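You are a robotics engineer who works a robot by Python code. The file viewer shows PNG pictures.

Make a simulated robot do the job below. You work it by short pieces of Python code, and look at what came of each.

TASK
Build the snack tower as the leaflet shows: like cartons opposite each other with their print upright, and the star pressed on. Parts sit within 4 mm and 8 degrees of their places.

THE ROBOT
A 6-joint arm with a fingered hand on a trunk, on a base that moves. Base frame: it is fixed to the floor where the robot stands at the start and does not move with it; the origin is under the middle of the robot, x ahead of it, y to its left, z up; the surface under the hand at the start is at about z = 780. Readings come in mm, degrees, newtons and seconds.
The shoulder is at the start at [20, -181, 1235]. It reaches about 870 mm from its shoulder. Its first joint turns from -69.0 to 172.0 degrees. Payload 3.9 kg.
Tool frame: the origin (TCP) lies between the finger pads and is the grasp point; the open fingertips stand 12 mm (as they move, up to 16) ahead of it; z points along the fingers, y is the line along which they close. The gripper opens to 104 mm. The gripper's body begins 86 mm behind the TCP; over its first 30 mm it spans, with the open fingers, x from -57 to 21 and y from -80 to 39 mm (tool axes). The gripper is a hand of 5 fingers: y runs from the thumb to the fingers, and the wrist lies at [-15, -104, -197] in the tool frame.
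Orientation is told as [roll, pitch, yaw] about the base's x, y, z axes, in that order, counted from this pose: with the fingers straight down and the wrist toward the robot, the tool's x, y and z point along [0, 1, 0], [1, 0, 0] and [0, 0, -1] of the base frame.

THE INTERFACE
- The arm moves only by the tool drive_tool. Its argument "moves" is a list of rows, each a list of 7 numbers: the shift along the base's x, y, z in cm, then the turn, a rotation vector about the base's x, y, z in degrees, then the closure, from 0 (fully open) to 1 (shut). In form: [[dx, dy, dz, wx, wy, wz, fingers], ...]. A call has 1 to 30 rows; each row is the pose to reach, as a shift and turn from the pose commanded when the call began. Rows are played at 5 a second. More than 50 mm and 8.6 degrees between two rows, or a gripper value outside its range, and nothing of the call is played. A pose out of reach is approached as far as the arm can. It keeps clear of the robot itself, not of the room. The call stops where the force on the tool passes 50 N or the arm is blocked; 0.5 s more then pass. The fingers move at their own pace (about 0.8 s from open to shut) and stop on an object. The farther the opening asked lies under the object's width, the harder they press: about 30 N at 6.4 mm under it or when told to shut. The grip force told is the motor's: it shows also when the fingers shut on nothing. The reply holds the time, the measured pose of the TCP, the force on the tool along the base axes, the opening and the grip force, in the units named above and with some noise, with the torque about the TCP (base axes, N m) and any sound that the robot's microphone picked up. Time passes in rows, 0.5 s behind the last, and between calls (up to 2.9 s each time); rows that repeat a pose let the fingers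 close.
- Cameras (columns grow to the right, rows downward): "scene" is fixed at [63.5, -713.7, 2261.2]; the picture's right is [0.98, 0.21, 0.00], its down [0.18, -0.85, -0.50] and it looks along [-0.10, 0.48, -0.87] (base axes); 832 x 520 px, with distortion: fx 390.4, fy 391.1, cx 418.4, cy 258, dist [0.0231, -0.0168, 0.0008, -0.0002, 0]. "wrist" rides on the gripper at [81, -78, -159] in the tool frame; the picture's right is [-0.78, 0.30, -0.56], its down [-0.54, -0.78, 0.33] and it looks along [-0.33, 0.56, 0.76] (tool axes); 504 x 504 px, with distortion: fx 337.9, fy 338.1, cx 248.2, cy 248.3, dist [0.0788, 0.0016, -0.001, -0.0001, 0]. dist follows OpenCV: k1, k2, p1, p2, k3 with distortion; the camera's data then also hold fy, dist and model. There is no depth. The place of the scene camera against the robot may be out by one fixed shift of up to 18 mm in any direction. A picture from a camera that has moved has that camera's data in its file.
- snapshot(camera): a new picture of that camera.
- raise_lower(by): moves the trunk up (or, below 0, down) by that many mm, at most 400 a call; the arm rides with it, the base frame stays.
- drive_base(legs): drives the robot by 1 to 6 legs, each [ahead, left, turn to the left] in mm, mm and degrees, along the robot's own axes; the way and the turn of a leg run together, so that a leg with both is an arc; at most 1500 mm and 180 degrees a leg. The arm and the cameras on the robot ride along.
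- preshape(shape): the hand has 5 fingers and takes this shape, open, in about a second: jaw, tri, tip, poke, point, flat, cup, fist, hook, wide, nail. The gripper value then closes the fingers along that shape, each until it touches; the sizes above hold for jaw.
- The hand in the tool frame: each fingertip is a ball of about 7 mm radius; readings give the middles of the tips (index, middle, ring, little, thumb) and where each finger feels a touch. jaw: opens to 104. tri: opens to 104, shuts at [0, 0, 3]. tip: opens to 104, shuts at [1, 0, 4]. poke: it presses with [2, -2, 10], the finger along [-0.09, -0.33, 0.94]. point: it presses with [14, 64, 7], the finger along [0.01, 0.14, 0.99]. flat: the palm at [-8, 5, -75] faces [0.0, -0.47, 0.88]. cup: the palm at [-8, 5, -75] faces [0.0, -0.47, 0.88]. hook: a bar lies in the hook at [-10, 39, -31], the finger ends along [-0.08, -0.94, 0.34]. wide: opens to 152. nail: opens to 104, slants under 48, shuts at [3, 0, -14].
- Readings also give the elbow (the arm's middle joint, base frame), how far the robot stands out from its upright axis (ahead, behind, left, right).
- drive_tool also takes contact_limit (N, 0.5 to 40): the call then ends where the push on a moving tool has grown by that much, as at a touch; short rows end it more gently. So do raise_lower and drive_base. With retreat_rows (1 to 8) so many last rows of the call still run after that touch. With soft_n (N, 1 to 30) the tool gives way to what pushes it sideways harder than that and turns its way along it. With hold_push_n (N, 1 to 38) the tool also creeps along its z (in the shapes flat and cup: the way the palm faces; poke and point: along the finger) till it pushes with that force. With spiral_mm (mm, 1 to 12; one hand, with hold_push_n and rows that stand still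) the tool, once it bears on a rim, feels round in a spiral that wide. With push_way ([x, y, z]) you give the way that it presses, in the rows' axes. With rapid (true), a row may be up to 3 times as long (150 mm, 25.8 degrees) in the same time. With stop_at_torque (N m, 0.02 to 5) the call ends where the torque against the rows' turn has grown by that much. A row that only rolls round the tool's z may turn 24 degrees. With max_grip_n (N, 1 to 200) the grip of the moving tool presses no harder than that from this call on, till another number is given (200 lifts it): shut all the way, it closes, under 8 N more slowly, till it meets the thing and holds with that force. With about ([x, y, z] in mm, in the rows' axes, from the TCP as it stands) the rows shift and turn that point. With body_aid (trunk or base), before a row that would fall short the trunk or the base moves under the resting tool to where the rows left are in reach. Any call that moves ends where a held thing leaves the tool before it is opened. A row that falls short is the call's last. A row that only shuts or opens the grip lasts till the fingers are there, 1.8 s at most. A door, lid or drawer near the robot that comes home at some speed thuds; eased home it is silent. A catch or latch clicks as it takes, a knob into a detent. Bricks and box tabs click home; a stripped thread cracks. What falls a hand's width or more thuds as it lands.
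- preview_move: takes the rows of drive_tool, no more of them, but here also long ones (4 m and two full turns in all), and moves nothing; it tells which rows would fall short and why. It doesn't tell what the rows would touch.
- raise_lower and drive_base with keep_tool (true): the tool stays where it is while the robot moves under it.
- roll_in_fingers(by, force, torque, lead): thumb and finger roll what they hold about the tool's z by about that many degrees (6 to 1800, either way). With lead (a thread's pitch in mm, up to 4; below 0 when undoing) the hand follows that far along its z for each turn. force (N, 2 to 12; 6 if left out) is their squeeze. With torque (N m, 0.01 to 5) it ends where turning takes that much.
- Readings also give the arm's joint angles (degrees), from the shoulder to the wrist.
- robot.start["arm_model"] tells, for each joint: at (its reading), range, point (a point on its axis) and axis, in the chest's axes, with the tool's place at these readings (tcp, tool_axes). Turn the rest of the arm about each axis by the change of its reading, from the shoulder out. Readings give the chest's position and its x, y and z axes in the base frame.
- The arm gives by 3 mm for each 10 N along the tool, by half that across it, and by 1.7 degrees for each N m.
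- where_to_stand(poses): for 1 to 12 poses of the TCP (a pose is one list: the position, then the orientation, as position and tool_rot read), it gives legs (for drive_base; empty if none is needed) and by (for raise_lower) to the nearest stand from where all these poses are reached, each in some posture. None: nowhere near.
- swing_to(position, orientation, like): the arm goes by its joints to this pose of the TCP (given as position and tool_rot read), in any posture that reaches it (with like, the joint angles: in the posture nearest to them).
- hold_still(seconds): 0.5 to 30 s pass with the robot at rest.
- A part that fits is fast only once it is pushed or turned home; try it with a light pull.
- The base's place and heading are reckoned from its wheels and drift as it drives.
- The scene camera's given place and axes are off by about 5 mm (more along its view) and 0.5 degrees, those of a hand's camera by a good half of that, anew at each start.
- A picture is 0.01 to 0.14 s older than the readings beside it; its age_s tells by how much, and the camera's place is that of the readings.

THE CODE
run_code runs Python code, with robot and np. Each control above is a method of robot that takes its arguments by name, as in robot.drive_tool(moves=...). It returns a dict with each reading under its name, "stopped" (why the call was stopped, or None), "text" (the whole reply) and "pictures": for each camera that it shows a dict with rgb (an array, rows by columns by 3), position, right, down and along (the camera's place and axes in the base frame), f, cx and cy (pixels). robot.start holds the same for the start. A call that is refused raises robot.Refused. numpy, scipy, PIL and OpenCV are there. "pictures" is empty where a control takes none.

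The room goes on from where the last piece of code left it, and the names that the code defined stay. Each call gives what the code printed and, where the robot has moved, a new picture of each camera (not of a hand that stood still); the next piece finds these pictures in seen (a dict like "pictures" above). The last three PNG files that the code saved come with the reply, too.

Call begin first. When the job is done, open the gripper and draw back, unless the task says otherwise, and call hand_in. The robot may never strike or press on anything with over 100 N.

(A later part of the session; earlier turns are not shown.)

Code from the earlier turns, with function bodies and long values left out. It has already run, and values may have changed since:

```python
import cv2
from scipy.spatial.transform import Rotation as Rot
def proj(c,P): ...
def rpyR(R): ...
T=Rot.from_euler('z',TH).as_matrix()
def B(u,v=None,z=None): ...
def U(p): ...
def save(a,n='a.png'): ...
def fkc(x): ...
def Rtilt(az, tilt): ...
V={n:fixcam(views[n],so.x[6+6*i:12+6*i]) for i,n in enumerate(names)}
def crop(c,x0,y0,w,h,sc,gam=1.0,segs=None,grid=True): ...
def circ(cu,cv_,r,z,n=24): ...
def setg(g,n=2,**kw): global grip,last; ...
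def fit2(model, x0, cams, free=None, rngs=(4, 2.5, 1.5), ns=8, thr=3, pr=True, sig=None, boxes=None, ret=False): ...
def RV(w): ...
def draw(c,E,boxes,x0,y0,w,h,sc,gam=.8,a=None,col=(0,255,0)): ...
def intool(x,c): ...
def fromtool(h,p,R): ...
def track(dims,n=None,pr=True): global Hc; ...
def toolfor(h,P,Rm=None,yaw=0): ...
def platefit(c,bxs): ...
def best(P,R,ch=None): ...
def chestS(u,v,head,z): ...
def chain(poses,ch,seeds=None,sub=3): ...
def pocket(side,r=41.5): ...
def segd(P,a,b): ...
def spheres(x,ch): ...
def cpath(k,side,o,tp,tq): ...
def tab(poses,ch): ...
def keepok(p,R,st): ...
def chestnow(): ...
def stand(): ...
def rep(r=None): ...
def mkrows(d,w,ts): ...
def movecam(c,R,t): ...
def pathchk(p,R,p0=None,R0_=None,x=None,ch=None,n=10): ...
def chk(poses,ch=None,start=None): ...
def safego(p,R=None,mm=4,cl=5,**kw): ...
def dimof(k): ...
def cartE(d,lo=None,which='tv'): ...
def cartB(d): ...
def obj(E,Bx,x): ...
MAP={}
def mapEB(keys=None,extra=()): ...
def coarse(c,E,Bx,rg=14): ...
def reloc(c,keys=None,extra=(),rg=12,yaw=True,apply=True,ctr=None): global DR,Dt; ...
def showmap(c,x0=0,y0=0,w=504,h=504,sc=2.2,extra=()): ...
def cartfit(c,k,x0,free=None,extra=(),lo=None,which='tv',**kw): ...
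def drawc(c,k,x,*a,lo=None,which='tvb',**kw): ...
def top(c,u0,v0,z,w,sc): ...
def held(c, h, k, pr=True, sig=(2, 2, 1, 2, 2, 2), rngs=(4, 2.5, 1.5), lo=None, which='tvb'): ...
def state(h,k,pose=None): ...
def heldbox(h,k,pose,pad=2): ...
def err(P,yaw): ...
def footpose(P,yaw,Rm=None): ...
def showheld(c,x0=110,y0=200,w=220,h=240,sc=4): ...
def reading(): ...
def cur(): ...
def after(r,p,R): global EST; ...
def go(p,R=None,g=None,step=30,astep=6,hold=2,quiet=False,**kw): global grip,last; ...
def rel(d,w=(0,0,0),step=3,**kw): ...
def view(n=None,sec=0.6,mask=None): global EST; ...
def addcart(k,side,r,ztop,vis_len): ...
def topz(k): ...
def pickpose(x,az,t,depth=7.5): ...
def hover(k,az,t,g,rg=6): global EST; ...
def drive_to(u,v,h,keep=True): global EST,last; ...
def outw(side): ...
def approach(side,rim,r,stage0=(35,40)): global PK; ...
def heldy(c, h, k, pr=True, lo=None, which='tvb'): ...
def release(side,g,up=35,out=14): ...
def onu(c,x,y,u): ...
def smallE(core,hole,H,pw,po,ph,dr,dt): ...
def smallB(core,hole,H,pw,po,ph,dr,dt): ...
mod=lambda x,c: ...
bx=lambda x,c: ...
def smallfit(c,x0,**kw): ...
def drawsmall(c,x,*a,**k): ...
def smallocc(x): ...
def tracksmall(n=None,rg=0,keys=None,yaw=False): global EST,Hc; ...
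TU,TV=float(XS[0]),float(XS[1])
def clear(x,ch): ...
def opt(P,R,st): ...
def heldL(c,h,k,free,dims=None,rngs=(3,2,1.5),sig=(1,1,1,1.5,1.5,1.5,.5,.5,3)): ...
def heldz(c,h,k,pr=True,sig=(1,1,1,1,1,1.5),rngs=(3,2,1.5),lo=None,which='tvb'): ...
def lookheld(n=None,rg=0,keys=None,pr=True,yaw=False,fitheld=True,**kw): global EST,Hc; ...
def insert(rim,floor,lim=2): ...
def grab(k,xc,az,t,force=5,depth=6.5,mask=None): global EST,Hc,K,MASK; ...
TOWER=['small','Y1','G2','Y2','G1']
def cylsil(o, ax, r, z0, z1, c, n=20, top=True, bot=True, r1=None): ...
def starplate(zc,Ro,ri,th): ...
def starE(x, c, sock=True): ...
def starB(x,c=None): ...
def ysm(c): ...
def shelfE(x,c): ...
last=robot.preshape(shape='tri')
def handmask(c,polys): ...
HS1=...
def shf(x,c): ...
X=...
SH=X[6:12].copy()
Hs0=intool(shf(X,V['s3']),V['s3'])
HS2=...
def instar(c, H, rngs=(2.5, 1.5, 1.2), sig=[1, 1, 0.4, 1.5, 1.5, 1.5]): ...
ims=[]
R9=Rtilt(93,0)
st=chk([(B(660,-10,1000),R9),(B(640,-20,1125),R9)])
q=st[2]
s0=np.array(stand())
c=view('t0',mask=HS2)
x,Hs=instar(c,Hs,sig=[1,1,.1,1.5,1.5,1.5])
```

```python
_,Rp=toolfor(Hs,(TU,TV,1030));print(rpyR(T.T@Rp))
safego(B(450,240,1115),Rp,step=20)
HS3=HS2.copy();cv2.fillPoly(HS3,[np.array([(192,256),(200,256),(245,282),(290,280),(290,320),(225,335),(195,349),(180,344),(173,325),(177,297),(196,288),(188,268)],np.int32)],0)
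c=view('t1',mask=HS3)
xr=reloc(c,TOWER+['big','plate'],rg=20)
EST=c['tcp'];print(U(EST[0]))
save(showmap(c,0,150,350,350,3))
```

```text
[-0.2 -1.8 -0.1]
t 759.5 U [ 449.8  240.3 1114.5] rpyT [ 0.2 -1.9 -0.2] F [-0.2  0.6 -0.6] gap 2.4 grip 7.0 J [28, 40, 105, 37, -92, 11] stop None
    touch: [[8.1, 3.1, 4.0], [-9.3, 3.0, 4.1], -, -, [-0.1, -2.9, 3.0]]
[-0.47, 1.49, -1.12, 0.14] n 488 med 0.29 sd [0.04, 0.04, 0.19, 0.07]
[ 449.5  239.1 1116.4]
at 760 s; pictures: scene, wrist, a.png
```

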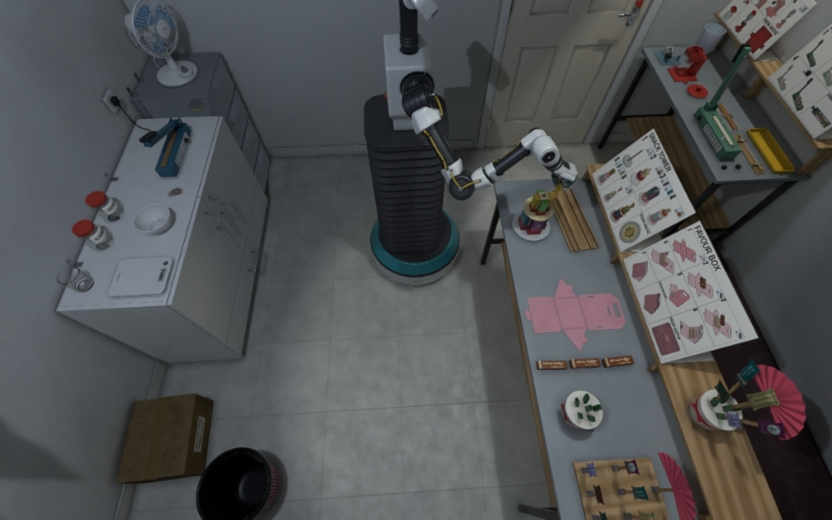

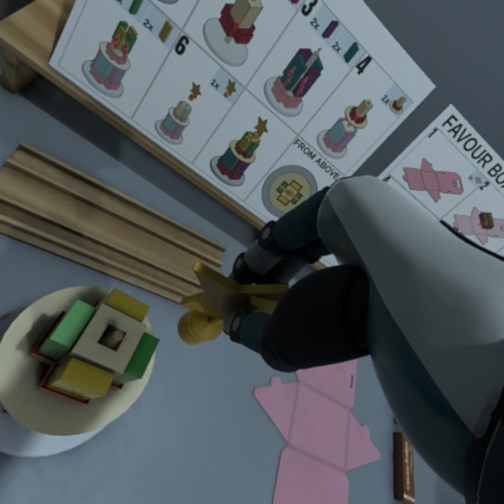

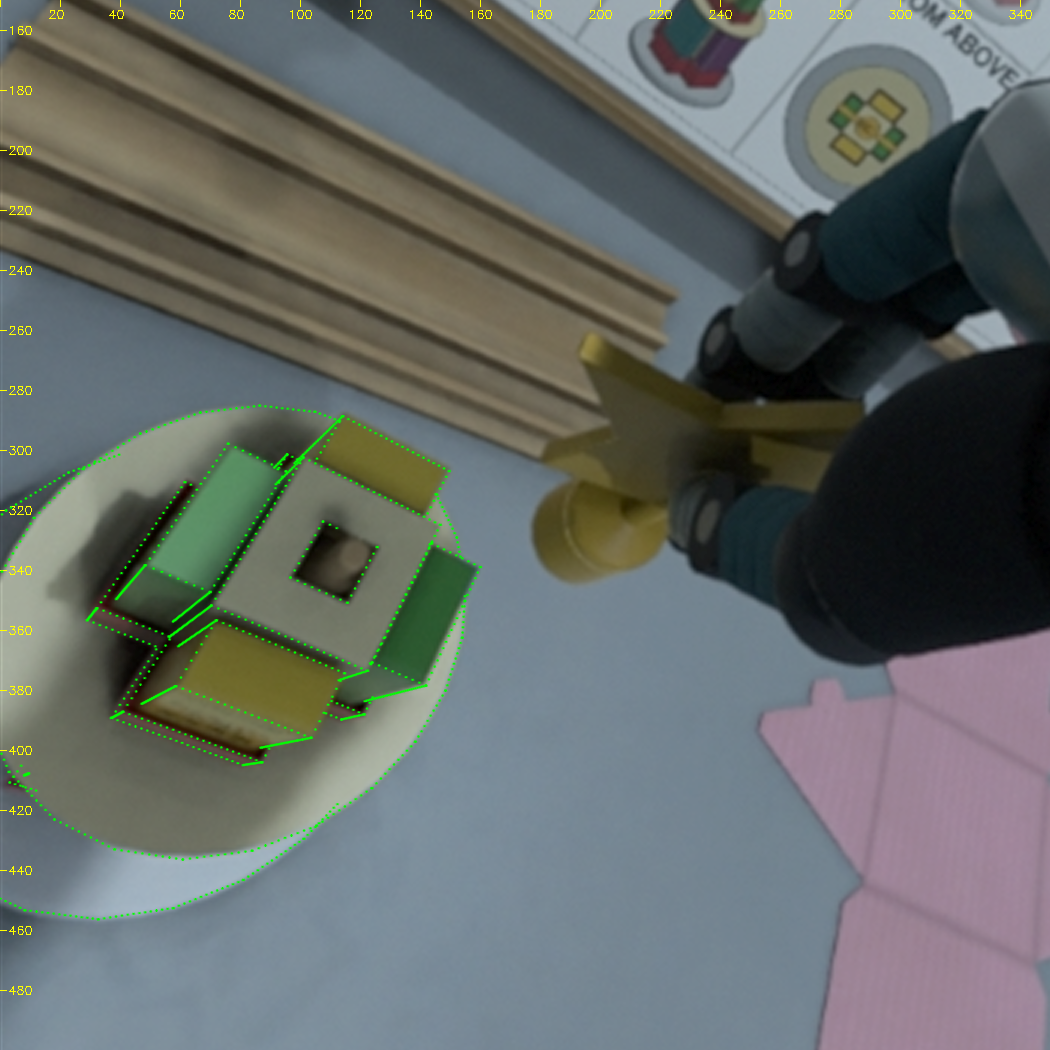

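```python
p,R=toolfor(Hs,(TU+10,TV-22,1028));safego(p,R,step=10,quiet=True)
c=view('t2',mask=HS3);reloc(c,TOWER,rg=0,yaw=False);EST=c['tcp'];print(U(EST[0]))
p,R=toolfor(Hs,(TU+40,TV-5,1028));safego(p,R,step=10,quiet=True)
c=view('t3',mask=HS3);reloc(c,TOWER,rg=0,yaw=False);EST=c['tcp'];print(U(EST[0]))
ims=[];ims2=[]
for n in ['t1','t2','t3']:
    cc=V[n];u,v=proj(cc,B(TU,TV,1008))[0];ims.append(draw(cc,circ(432.6,277.9,3.7,1016.8,12),None,int(u-30),int(v-30),60,60,8));ims2.append(crop(cc,int(u-30),int(v-30),60,60,8,.7))
save(np.vstack([np.hstack(ims),np.hstack(ims2)]))
```

```text
[-0.64, 0.56, 0.02, 0.0] n 448 med 0.29 sd [0.04, 0.04, 0.17]
[ 443.   255.9 1095.4]
[1.62, -0.19, -0.99, 0.0] n 467 med 0.26 sd [0.03, 0.04, 0.15]
[ 472.3  275.5 1094.7]
at 764 s; pictures: scene, wrist, a.png
```

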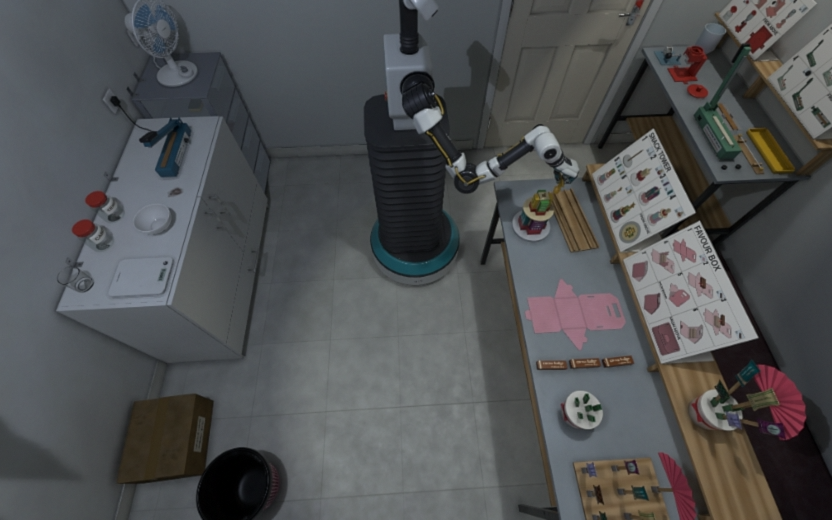

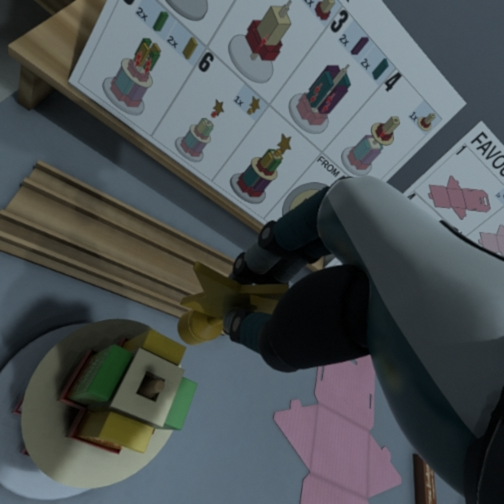

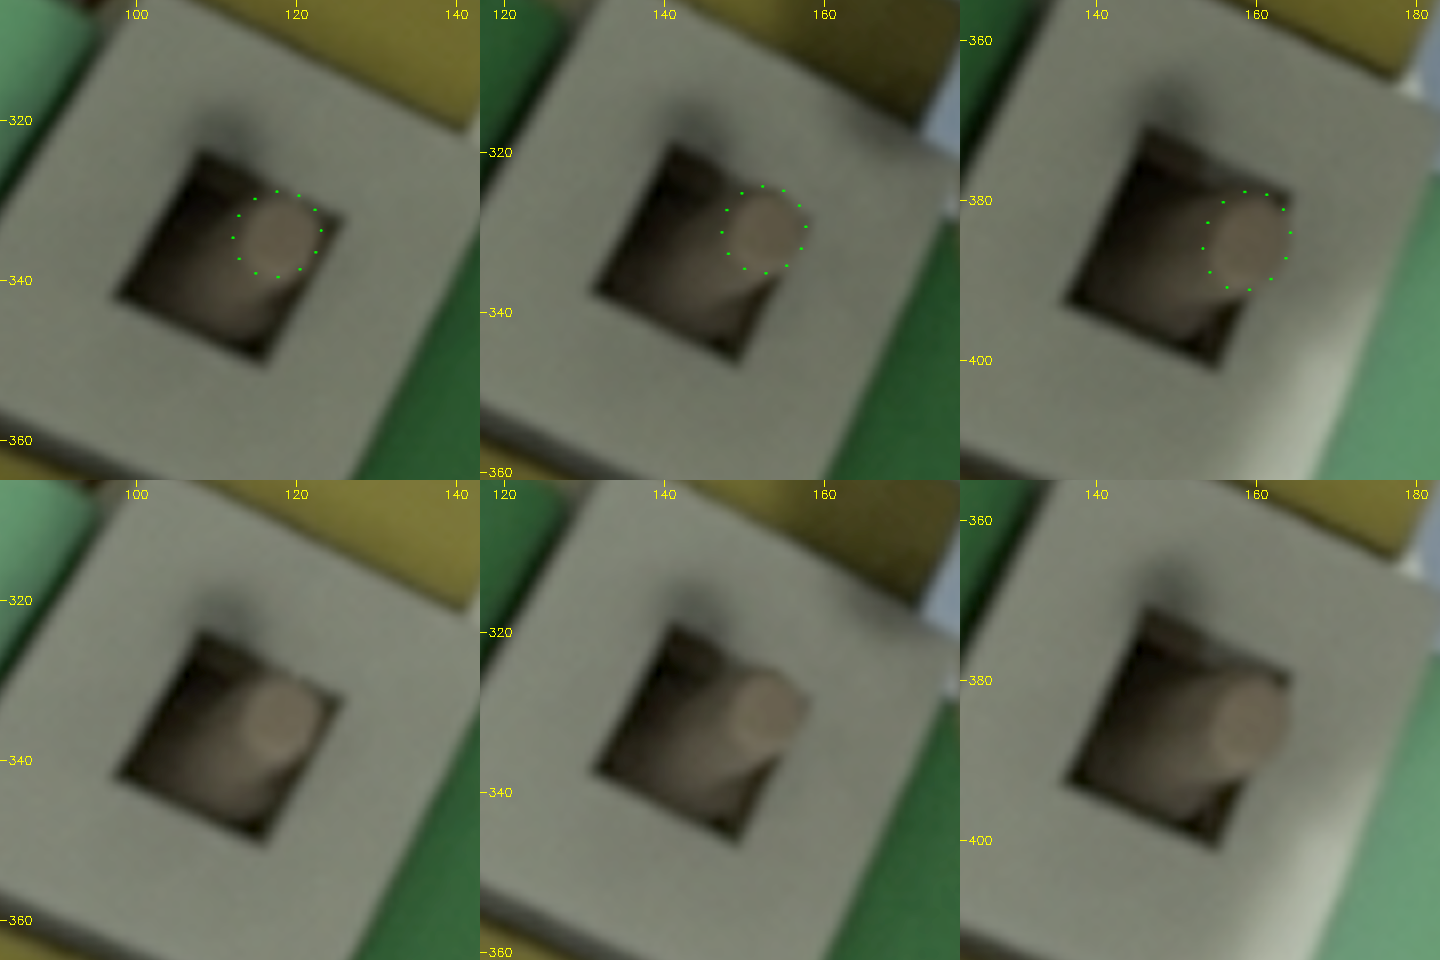

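```python
PEG=np.array([432.7,277.8])
x,Hs=instar(V['t3'],Hs,sig=[1,1,.1,1.5,1.5,1.5])
p,R=toolfor(Hs,(*PEG,1028));safego(p,R,step=10,quiet=True)
p,R=toolfor(Hs,(*PEG,1022));safego(p,R,step=3,quiet=True,contact_limit=2.5)
def both(n,H,show=True):
    global EST
    c=view(n,mask=HS3);reloc(c,TOWER,rg=0,yaw=False);EST=c['tcp']
    x,h=instar(c,H,sig=[1,1,.1,1.5,1.5,1.5])
    if show:
        a=showmap(c,110,230,190,190,5);a=draw(c,starE(x,c),starB(x),110,230,190,190,5,a=a,col=(255,0,255));save(a)
    print('socket - peg',np.round(x[:2]-PEG,2),'z',round(x[2],2),'rot',np.round(x[3:6],2))
    return c,x,h
c,x,Hs=both('t4',Hs);rep()
```

```text
[0.18, -0.1, -0.0, 0.11, 0.11, 0.39] n 156 med 0.21 sd [0.08, 0.09, 0.05, 0.1, 0.08, 0.28]
  star [ 473.1  275.3 1027.8   -0.    -0.2    0.1] in tool [ 0.1 -1.6 66.9] axis in tool [-0.  0. -1.]
[0.49, -0.57, 1.74, 0.0] n 423 med 0.27 sd [0.05, 0.05, 0.18]
[-0.28, -0.22, 0.0, -0.08, -0.6, 1.35] n 138 med 0.23 sd [0.1, 0.09, 0.05, 0.11, 0.09, 0.28]
  star [ 432.7  276.4 1022.1   -0.    -0.3    1.6] in tool [-0.2 -1.3 66.9] axis in tool [-0.  0. -1.]
socket - peg [ 0.  -1.4] z 1022.1 rot [-0.  -0.3  1.6]
t 767.1 U [ 431.8  277.5 1087.5] rpyT [-0.1 -1.7 -0.2] F [ 0.3  0.3 -0. ] gap 2.8 grip 6.9 J [23, 35, 112, 32, -92, 14] stop None
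    touch: [[7.8, 1.5, 3.9], [-8.9, 2.7, 2.8], -, -, [-0.8, -2.6, 3.6]]
at 767 s; pictures: scene, wrist, a.png
```

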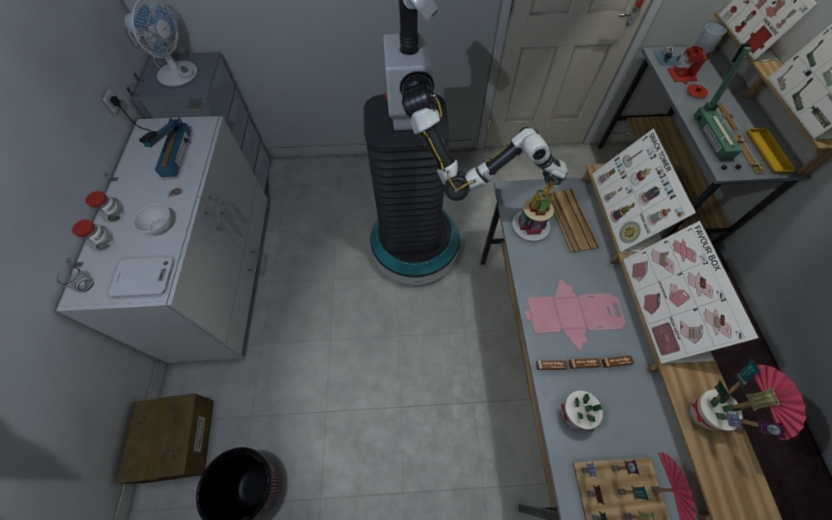

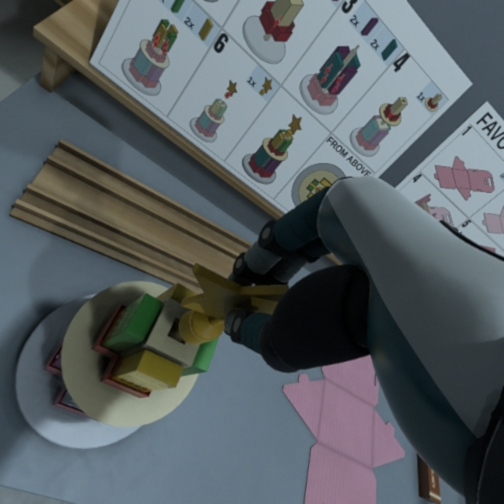

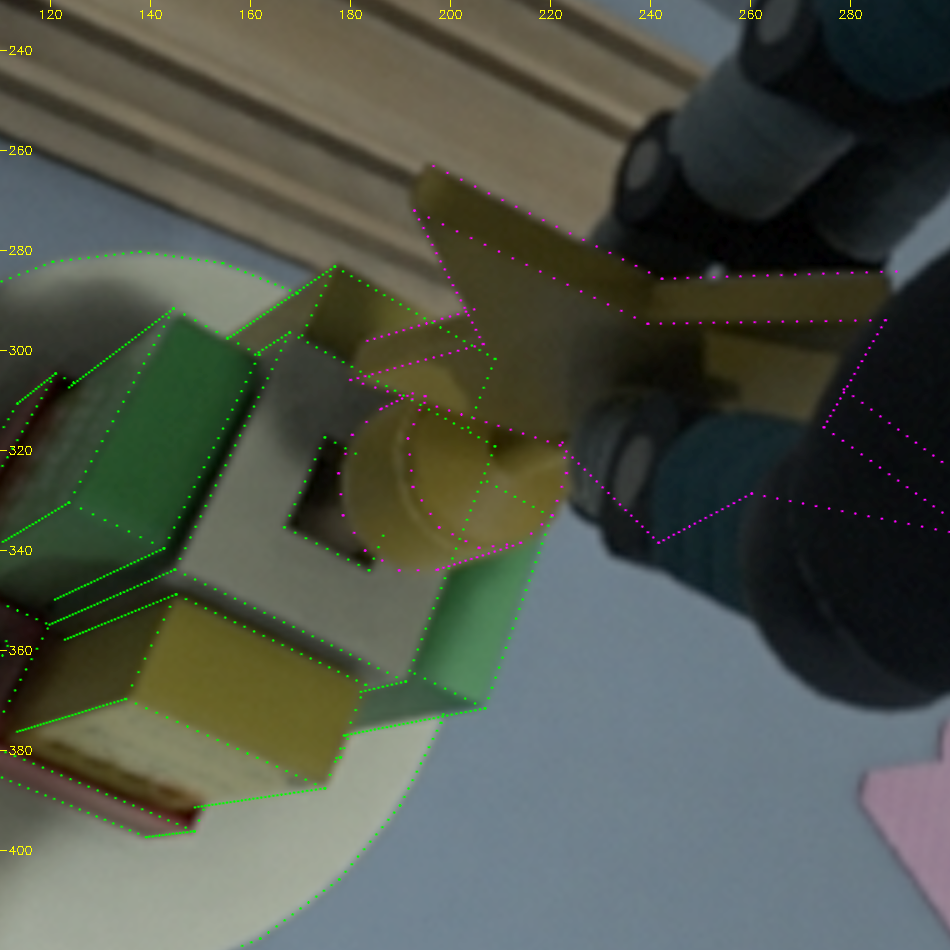

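```python
rel([0,1.3,-2],[0,0,-0.6],step=1.5,contact_limit=2.5,quiet=True)
c,x,Hs=both('t5',Hs,show=False)
d=PEG-x[:2];print(d)
rel([d[0]*.8,d[1]*.8,-1],step=1.5,contact_limit=2.5,quiet=True)
rel([0,0,-8],step=1,contact_limit=2.5)
c,x,Hs=both('t6',Hs);rep()
```

```text
[-0.37, 0.03, -0.15, 0.0] n 408 med 0.27 sd [0.05, 0.05, 0.18]
[-0.35, 0.4, 0.0, 0.4, 0.72, -0.71] n 141 med 0.42 sd [0.12, 0.12, 0.05, 0.14, 0.12, 0.37]
  star [ 431.3  278.2 1020.     0.5    0.4    0.4] in tool [ 0.6 -2.4 66.9] axis in tool [-0.  0. -1.]
socket - peg [-1.4  0.4] z 1020.0 rot [0.5 0.4 0.4]
[ 1.4 -0.4]
t 771.9 U [ 431.4  278.  1076.9] rpyT [-0.1 -1.6 -0.7] F [-0.2 -0.5 -0.2] gap 3.1 grip 6.8 J [22, 34, 111, 30, -91, 14] stop None
    touch: [[8.4, 3.0, 4.0], [-8.8, 1.8, 2.5], -, -, [0.3, -2.1, 3.0]]
[-0.08, -0.34, 0.42, 0.0] n 403 med 0.28 sd [0.05, 0.05, 0.18]
[0.73, 0.03, 0.0, -0.19, -0.74, -0.16] n 143 med 0.24 sd [0.09, 0.1, 0.05, 0.11, 0.1, 0.29]
  star [ 432.9  278.3 1010.6    0.3   -0.4    0.1] in tool [ 0.5 -0.9 66.9] axis in tool [-0.  0. -1.]
socket - peg [0.2 0.5] z 1010.64 rot [ 0.3 -0.4  0.1]
t 772.5 U [ 431.5  278.4 1076.6] rpyT [-0.1 -1.6 -0.7] F [ 0.1  0.1 -0.4] gap 3.1 grip 7.6 J [22, 34, 111, 30, -91, 14] stop None
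    touch: [[8.0, 2.8, 4.3], [-9.1, 1.7, 3.5], -, -, [0.2, -3.1, 3.0]]
at 773 s; pictures: scene, wrist, a.png
```

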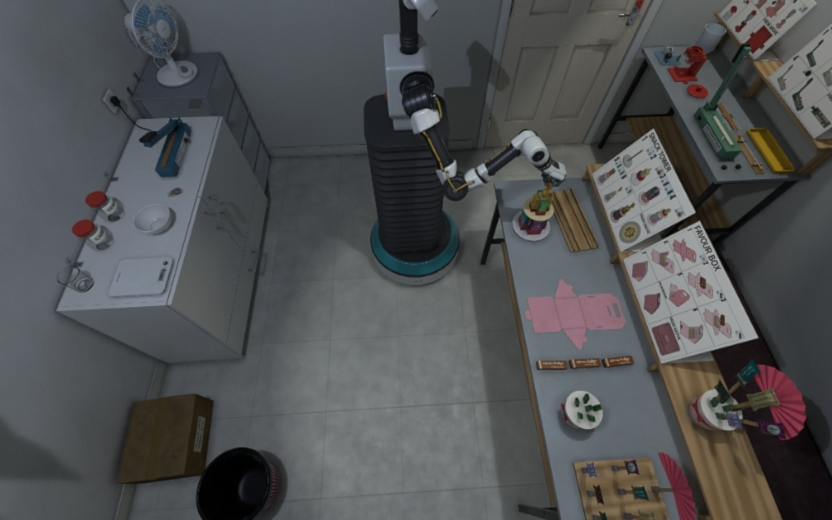

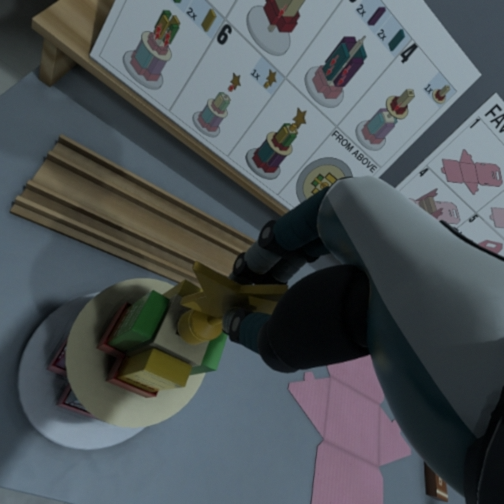

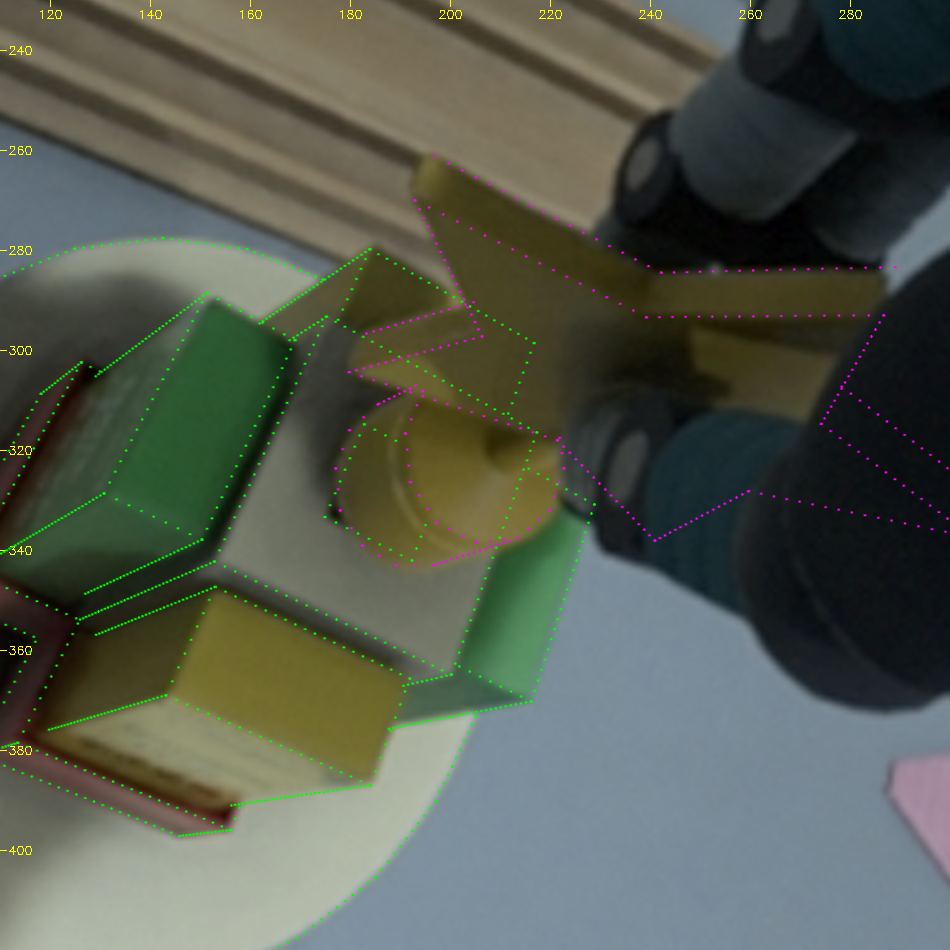

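```python
rel([0,-0.3,-10],step=.7,contact_limit=2.5)
print(last['text'])
c,x,Hs=both('t7',Hs);rep()
```

```text
t 777.2 U [ 433.   279.2 1068.1] rpyT [-0.1 -1.6 -0.7] F [ 0.1 -0.1  1.4] gap 2.5 grip 6.9 J [21, 34, 111, 30, -90, 13] stop stopped in row 17: the force on the tool changed by as much as was asked; the commanded pose now lies on the row's line, as far along as the tool got
    touch: [[9.0, 2.8, 3.7], [-9.0, 3.5, 3.8], -, -, [-0.2, -3.3, 3.1]]
    heard: snap
t: 777.2
position: [353.9, 381.9, 1068.3]
tool_rot: [-0.1, -1.6, 14.1]
contact_force: [2.1, -0.2, 2.2]
mean force: [0.13, -0.05, 1.36]
moment: [0.01, -0.03, -0.03]
finger_gap: 2.5
grip_force: 6.9
shape: tri
fingertips: [[8.0, 7.8, 4.0], [-9.2, 8.2, 3.8], [-25.1, -4.1, -65.7], [-36.7, -6.6, -69.8], [-0.2, -9.5, 2.3]]
touch: [[9.0, 2.8, 3.7], [-9.0, 3.5, 3.8], -, -, [-0.2, -3.3, 3.1]]
joint angles: [20.7, 33.7, 0.0, 110.8, 30.0, -89.9, 13.2]
elbow: [-8.1, 283.6, 1089.3]
joints allow a turn about the tool's z of: [90.0, -80.0]
trunk travel left (down, up): [-440.0, 17.0]
robot x, y, heading: [-244.9, 591.6, 16.8]
stands out: [554.0, 309.0, 284.0, 440.0]
chest position: [-265.3, 582.4, 1335.9]
chest axes: [[0.9578, 0.2875, -0.0021], [-0.2875, 0.9578, 0.0032], [0.0029, -0.0025, 1.0]]
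heard: snap
stopped in row 17: the force on the tool changed by as much as was asked; the commanded pose now lies on the row's line, as far along as the tool got
[0.01, 0.55, -2.08, 0.0] n 398 med 0.27 sd [0.05, 0.05, 0.17]
[0.38, -0.29, 0.01, 0.15, 0.84, -0.19] n 142 med 0.28 sd [0.1, 0.11, 0.05, 0.13, 0.1, 0.32]
  star [ 432.8  277.5 1002.5    0.5    0.4   -0. ] in tool [ 0.4 -1.4 66.9] axis in tool [-0.  0. -1.]
socket - peg [ 0.1 -0.3] z 1002.46 rot [ 0.5  0.4 -0. ]
t 777.8 U [ 433.   278.6 1070.1] rpyT [-0.1 -1.6 -0.7] F [ 1.5 -0.8  2.3] gap 2.5 grip 6.8 J [21, 34, 111, 30, -90, 13] stop None
    touch: [[7.5, 2.2, 3.3], [-9.1, 3.6, 3.9], -, -, [-0.2, -2.9, 2.9]]
at 778 s; pictures: scene, wrist, a.png
```

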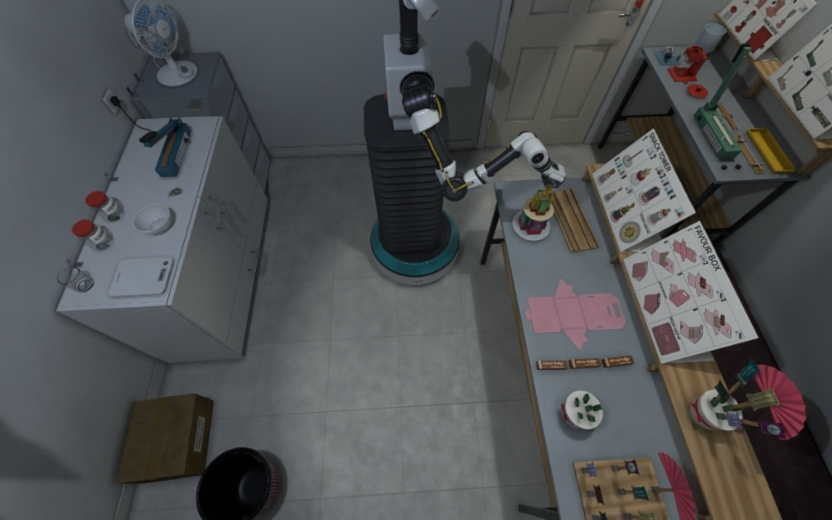

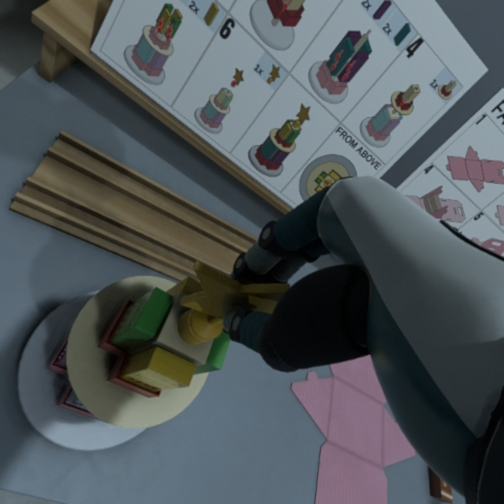

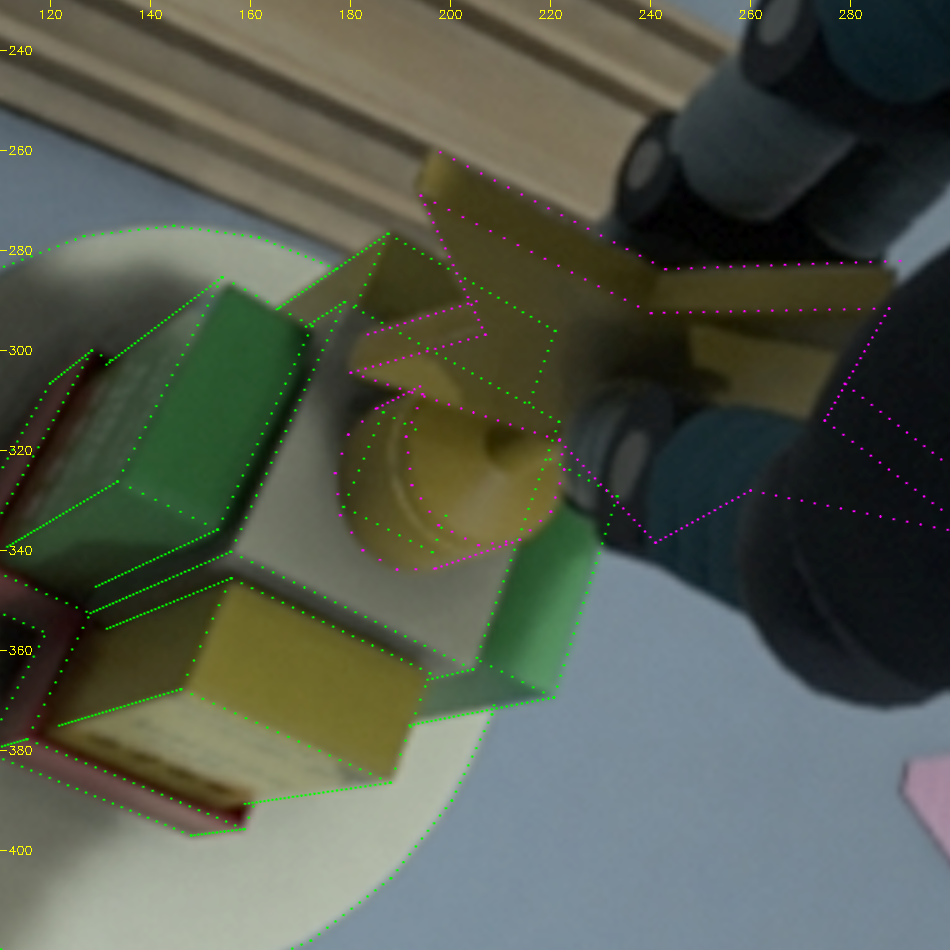

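```python
def F():
    r=robot.hold_still(seconds=1.0);return U(r['mean force'])
print(F())
for i in range(5):
    last=robot.drive_tool(moves=[[0,0,-0.05,0,0,0,1.0]]*3)
    f_=F();print(i,f_,last['position'],[l for l in last['text'].split('\n') if 'heard' in l],last['stopped'])
    if f_[2]>8 or np.hypot(*f_[:2])>3: break
nd=i+1
EST=None
c,x,Hs2=both('t8',Hs);rep()
```

```text
[ 1.7 -1.1  2. ]
0 [ 1.6 -0.7  2.3] [353.8, 381.9, 1068.2] [] None
1 [ 1.1 -0.6  3.5] [353.9, 381.9, 1068.0] [] None
2 [ 1.6 -1.9  3.9] [353.9, 381.9, 1067.8] [] None
3 [ 1.2 -0.7  4.9] [353.7, 380.6, 1068.1] [] None
4 [ 1.4 -1.8  5.3] [353.7, 380.7, 1068.1] [] None
[-0.19, 0.84, 1.57, 0.0] n 401 med 0.28 sd [0.05, 0.05, 0.18]
[0.13, -0.04, 0.01, 0.06, 0.17, -0.05] n 145 med 0.25 sd [0.09, 0.11, 0.05, 0.12, 0.09, 0.29]
  star [ 433.1  277.4 1001.8    0.4    0.5   -0.1] in tool [ 0.4 -1.5 66.9] axis in tool [-0.  0. -1.]
socket - peg [ 0.4 -0.5] z 1001.79 rot [ 0.4  0.5 -0.1]
t 787.8 U [ 432.7  276.8 1068.4] rpyT [-0.2 -1.8 -0.6] F [ 1.1 -2.   5.2] gap 3.1 grip 6.9 J [21, 34, 111, 30, -90, 13] stop None
    touch: [[8.8, 3.3, 3.6], [-9.1, 3.0, 2.6], -, -, [0.2, -3.4, 3.3]]
at 788 s; pictures: scene, wrist, a.png
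```

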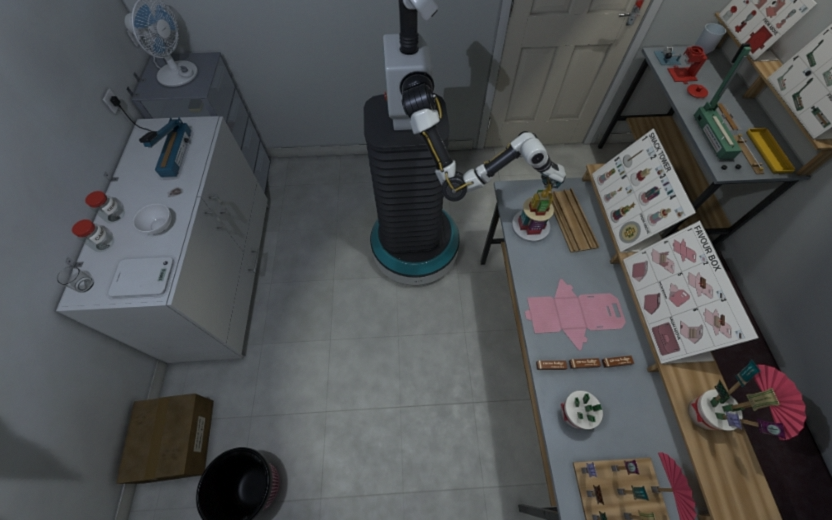

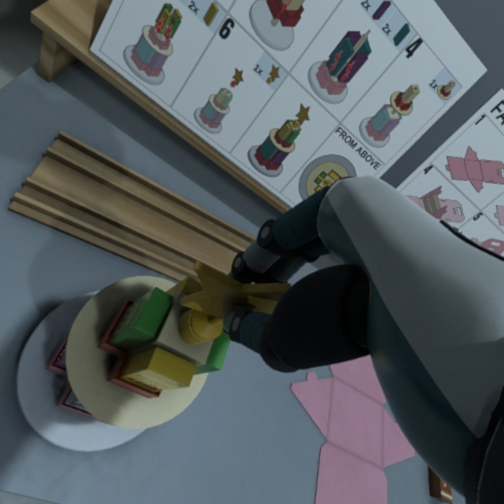

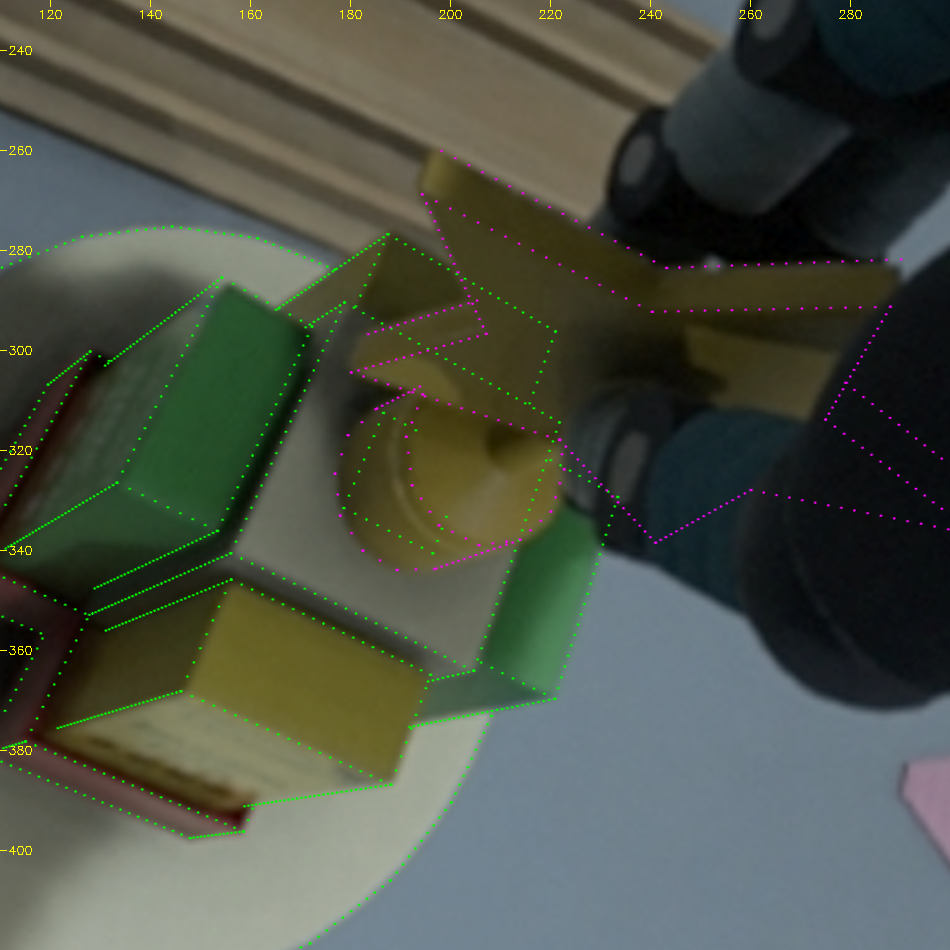

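```python
last=robot.drive_tool(moves=[[0.01,-0.01,0.15,0,0,0,1.0]]*3);print(F())
for i in range(7):
    last=robot.drive_tool(moves=[[0,0,0.05,0,0,0,1.0]]*3)
    f_=F();print(i,f_,last['position'],[l for l in last['text'].split('\n') if 'heard' in l],last['stopped'])
    if f_[2]<-1.2: break
EST=None
c,x,Hs2=both('t9',Hs);rep()
```

```text
[ 1.3 -0.8  4. ]
0 [ 1.7 -1.9  2.7] [353.7, 380.8, 1068.4] [] None
1 [ 1.5 -2.1  2.7] [353.7, 380.9, 1068.4] [] None
2 [ 1.  -0.5  0.4] [353.7, 380.7, 1068.6] [] None
3 [ 1.  -0.2  0.4] [353.7, 380.7, 1068.6] [] None
4 [ 0.7  0.6 -0.2] [354.0, 379.5, 1069.0] [] None
5 [ 0.7  0.8 -2.4] [354.1, 379.4, 1069.3] [] None
[0.89, -0.89, -2.16, 0.0] n 400 med 0.31 sd [0.05, 0.05, 0.18]
[-0.62, 0.57, 0.0, -0.05, -0.13, -0.15] n 145 med 0.27 sd [0.09, 0.11, 0.05, 0.13, 0.09, 0.31]
  star [ 432.7  277.7 1002.9    0.4    0.3   -0.2] in tool [ 0.9 -1.9 66.9] axis in tool [-0.  0. -1.]
socket - peg [-0.  -0.1] z 1002.91 rot [ 0.4  0.3 -0.2]
t 800.6 U [ 431.9  276.1 1071.9] rpyT [ 0.  -1.6 -0.7] F [ 1.   0.8 -2.2] gap 3.4 grip 6.5 J [21, 34, 111, 30, -90, 13] stop None
    touch: [[8.8, 3.0, 4.5], [-9.3, 3.2, 4.3], -, -, [-0.6, -2.7, 3.1]]
at 801 s; pictures: scene, wrist, a.png
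```

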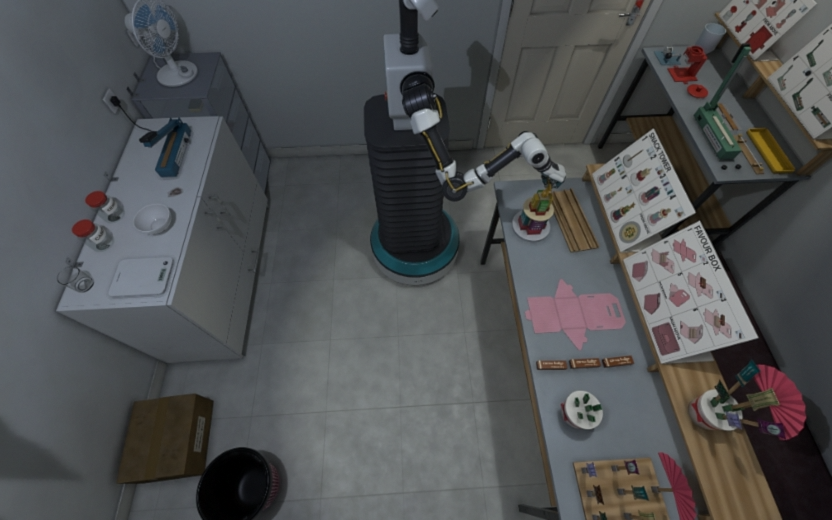

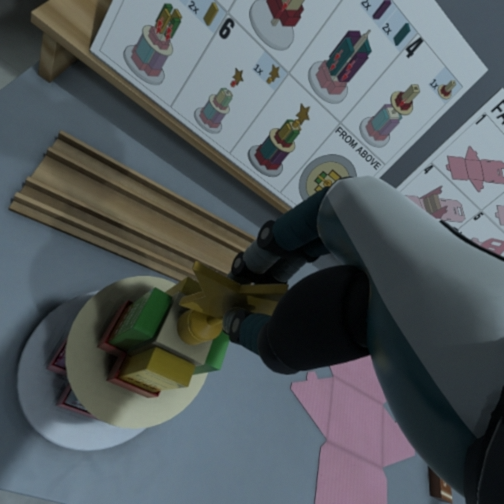

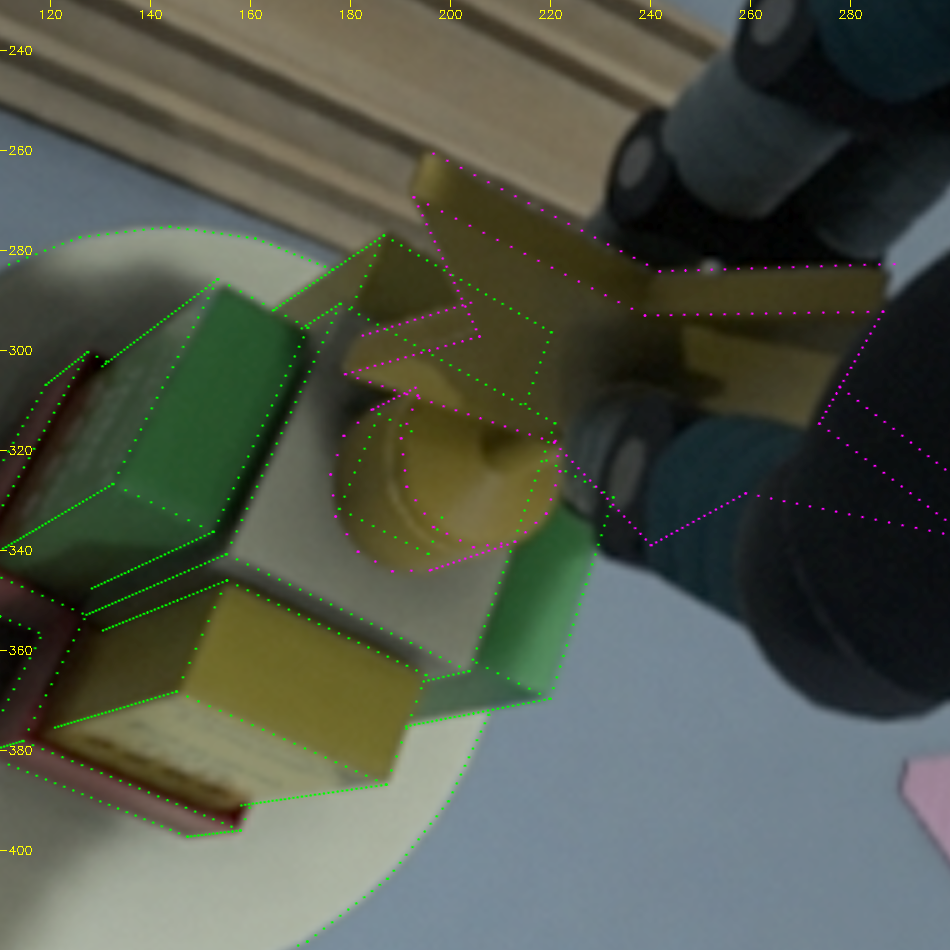

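```python
last=robot.drive_tool(moves=[[0,0,-0.1,0,0,0,1.0]]*3);print(F())
setg(0.9,3);rep()
setg(0.7,3);rep()
EST=None
rel([0,0,60],step=6,contact_limit=2.5)
c=view('t10',mask=HS1);rep()
save(crop(c,30,200,300,280,3,.8))
```

```text
[ 1.7 -0.6 -0.9]
t 804.0 U [ 431.   276.7 1071.6] rpyT [ 0.  -1.6 -0.7] F [ 0.9 -0.3 -0.1] gap 10.2 grip 0.0 J [21, 34, 111, 30, -90, 13] stop None
t 805.1 U [ 431.1  276.7 1071.6] rpyT [ 0.  -1.6 -0.7] F [-0.1 -0.  -0.1] gap 31.2 grip 0.0 J [21, 34, 111, 30, -90, 13] stop None
t 808.3 U [ 431.7  277.8 1130.9] rpyT [ 0.  -1.6 -0.7] F [-0.1 -0.1 -0.2] gap 31.2 grip 0.0 J [28, 35, 113, 33, -99, 15] stop None
t 808.9 U [ 431.6  277.7 1130.8] rpyT [ 0.  -1.6 -0.7] F [0.1 0.1 0.2] gap 31.2 grip 0.0 J [28, 35, 113, 33, -99, 15] stop None
at 809 s; pictures: scene, wrist, a.png
```

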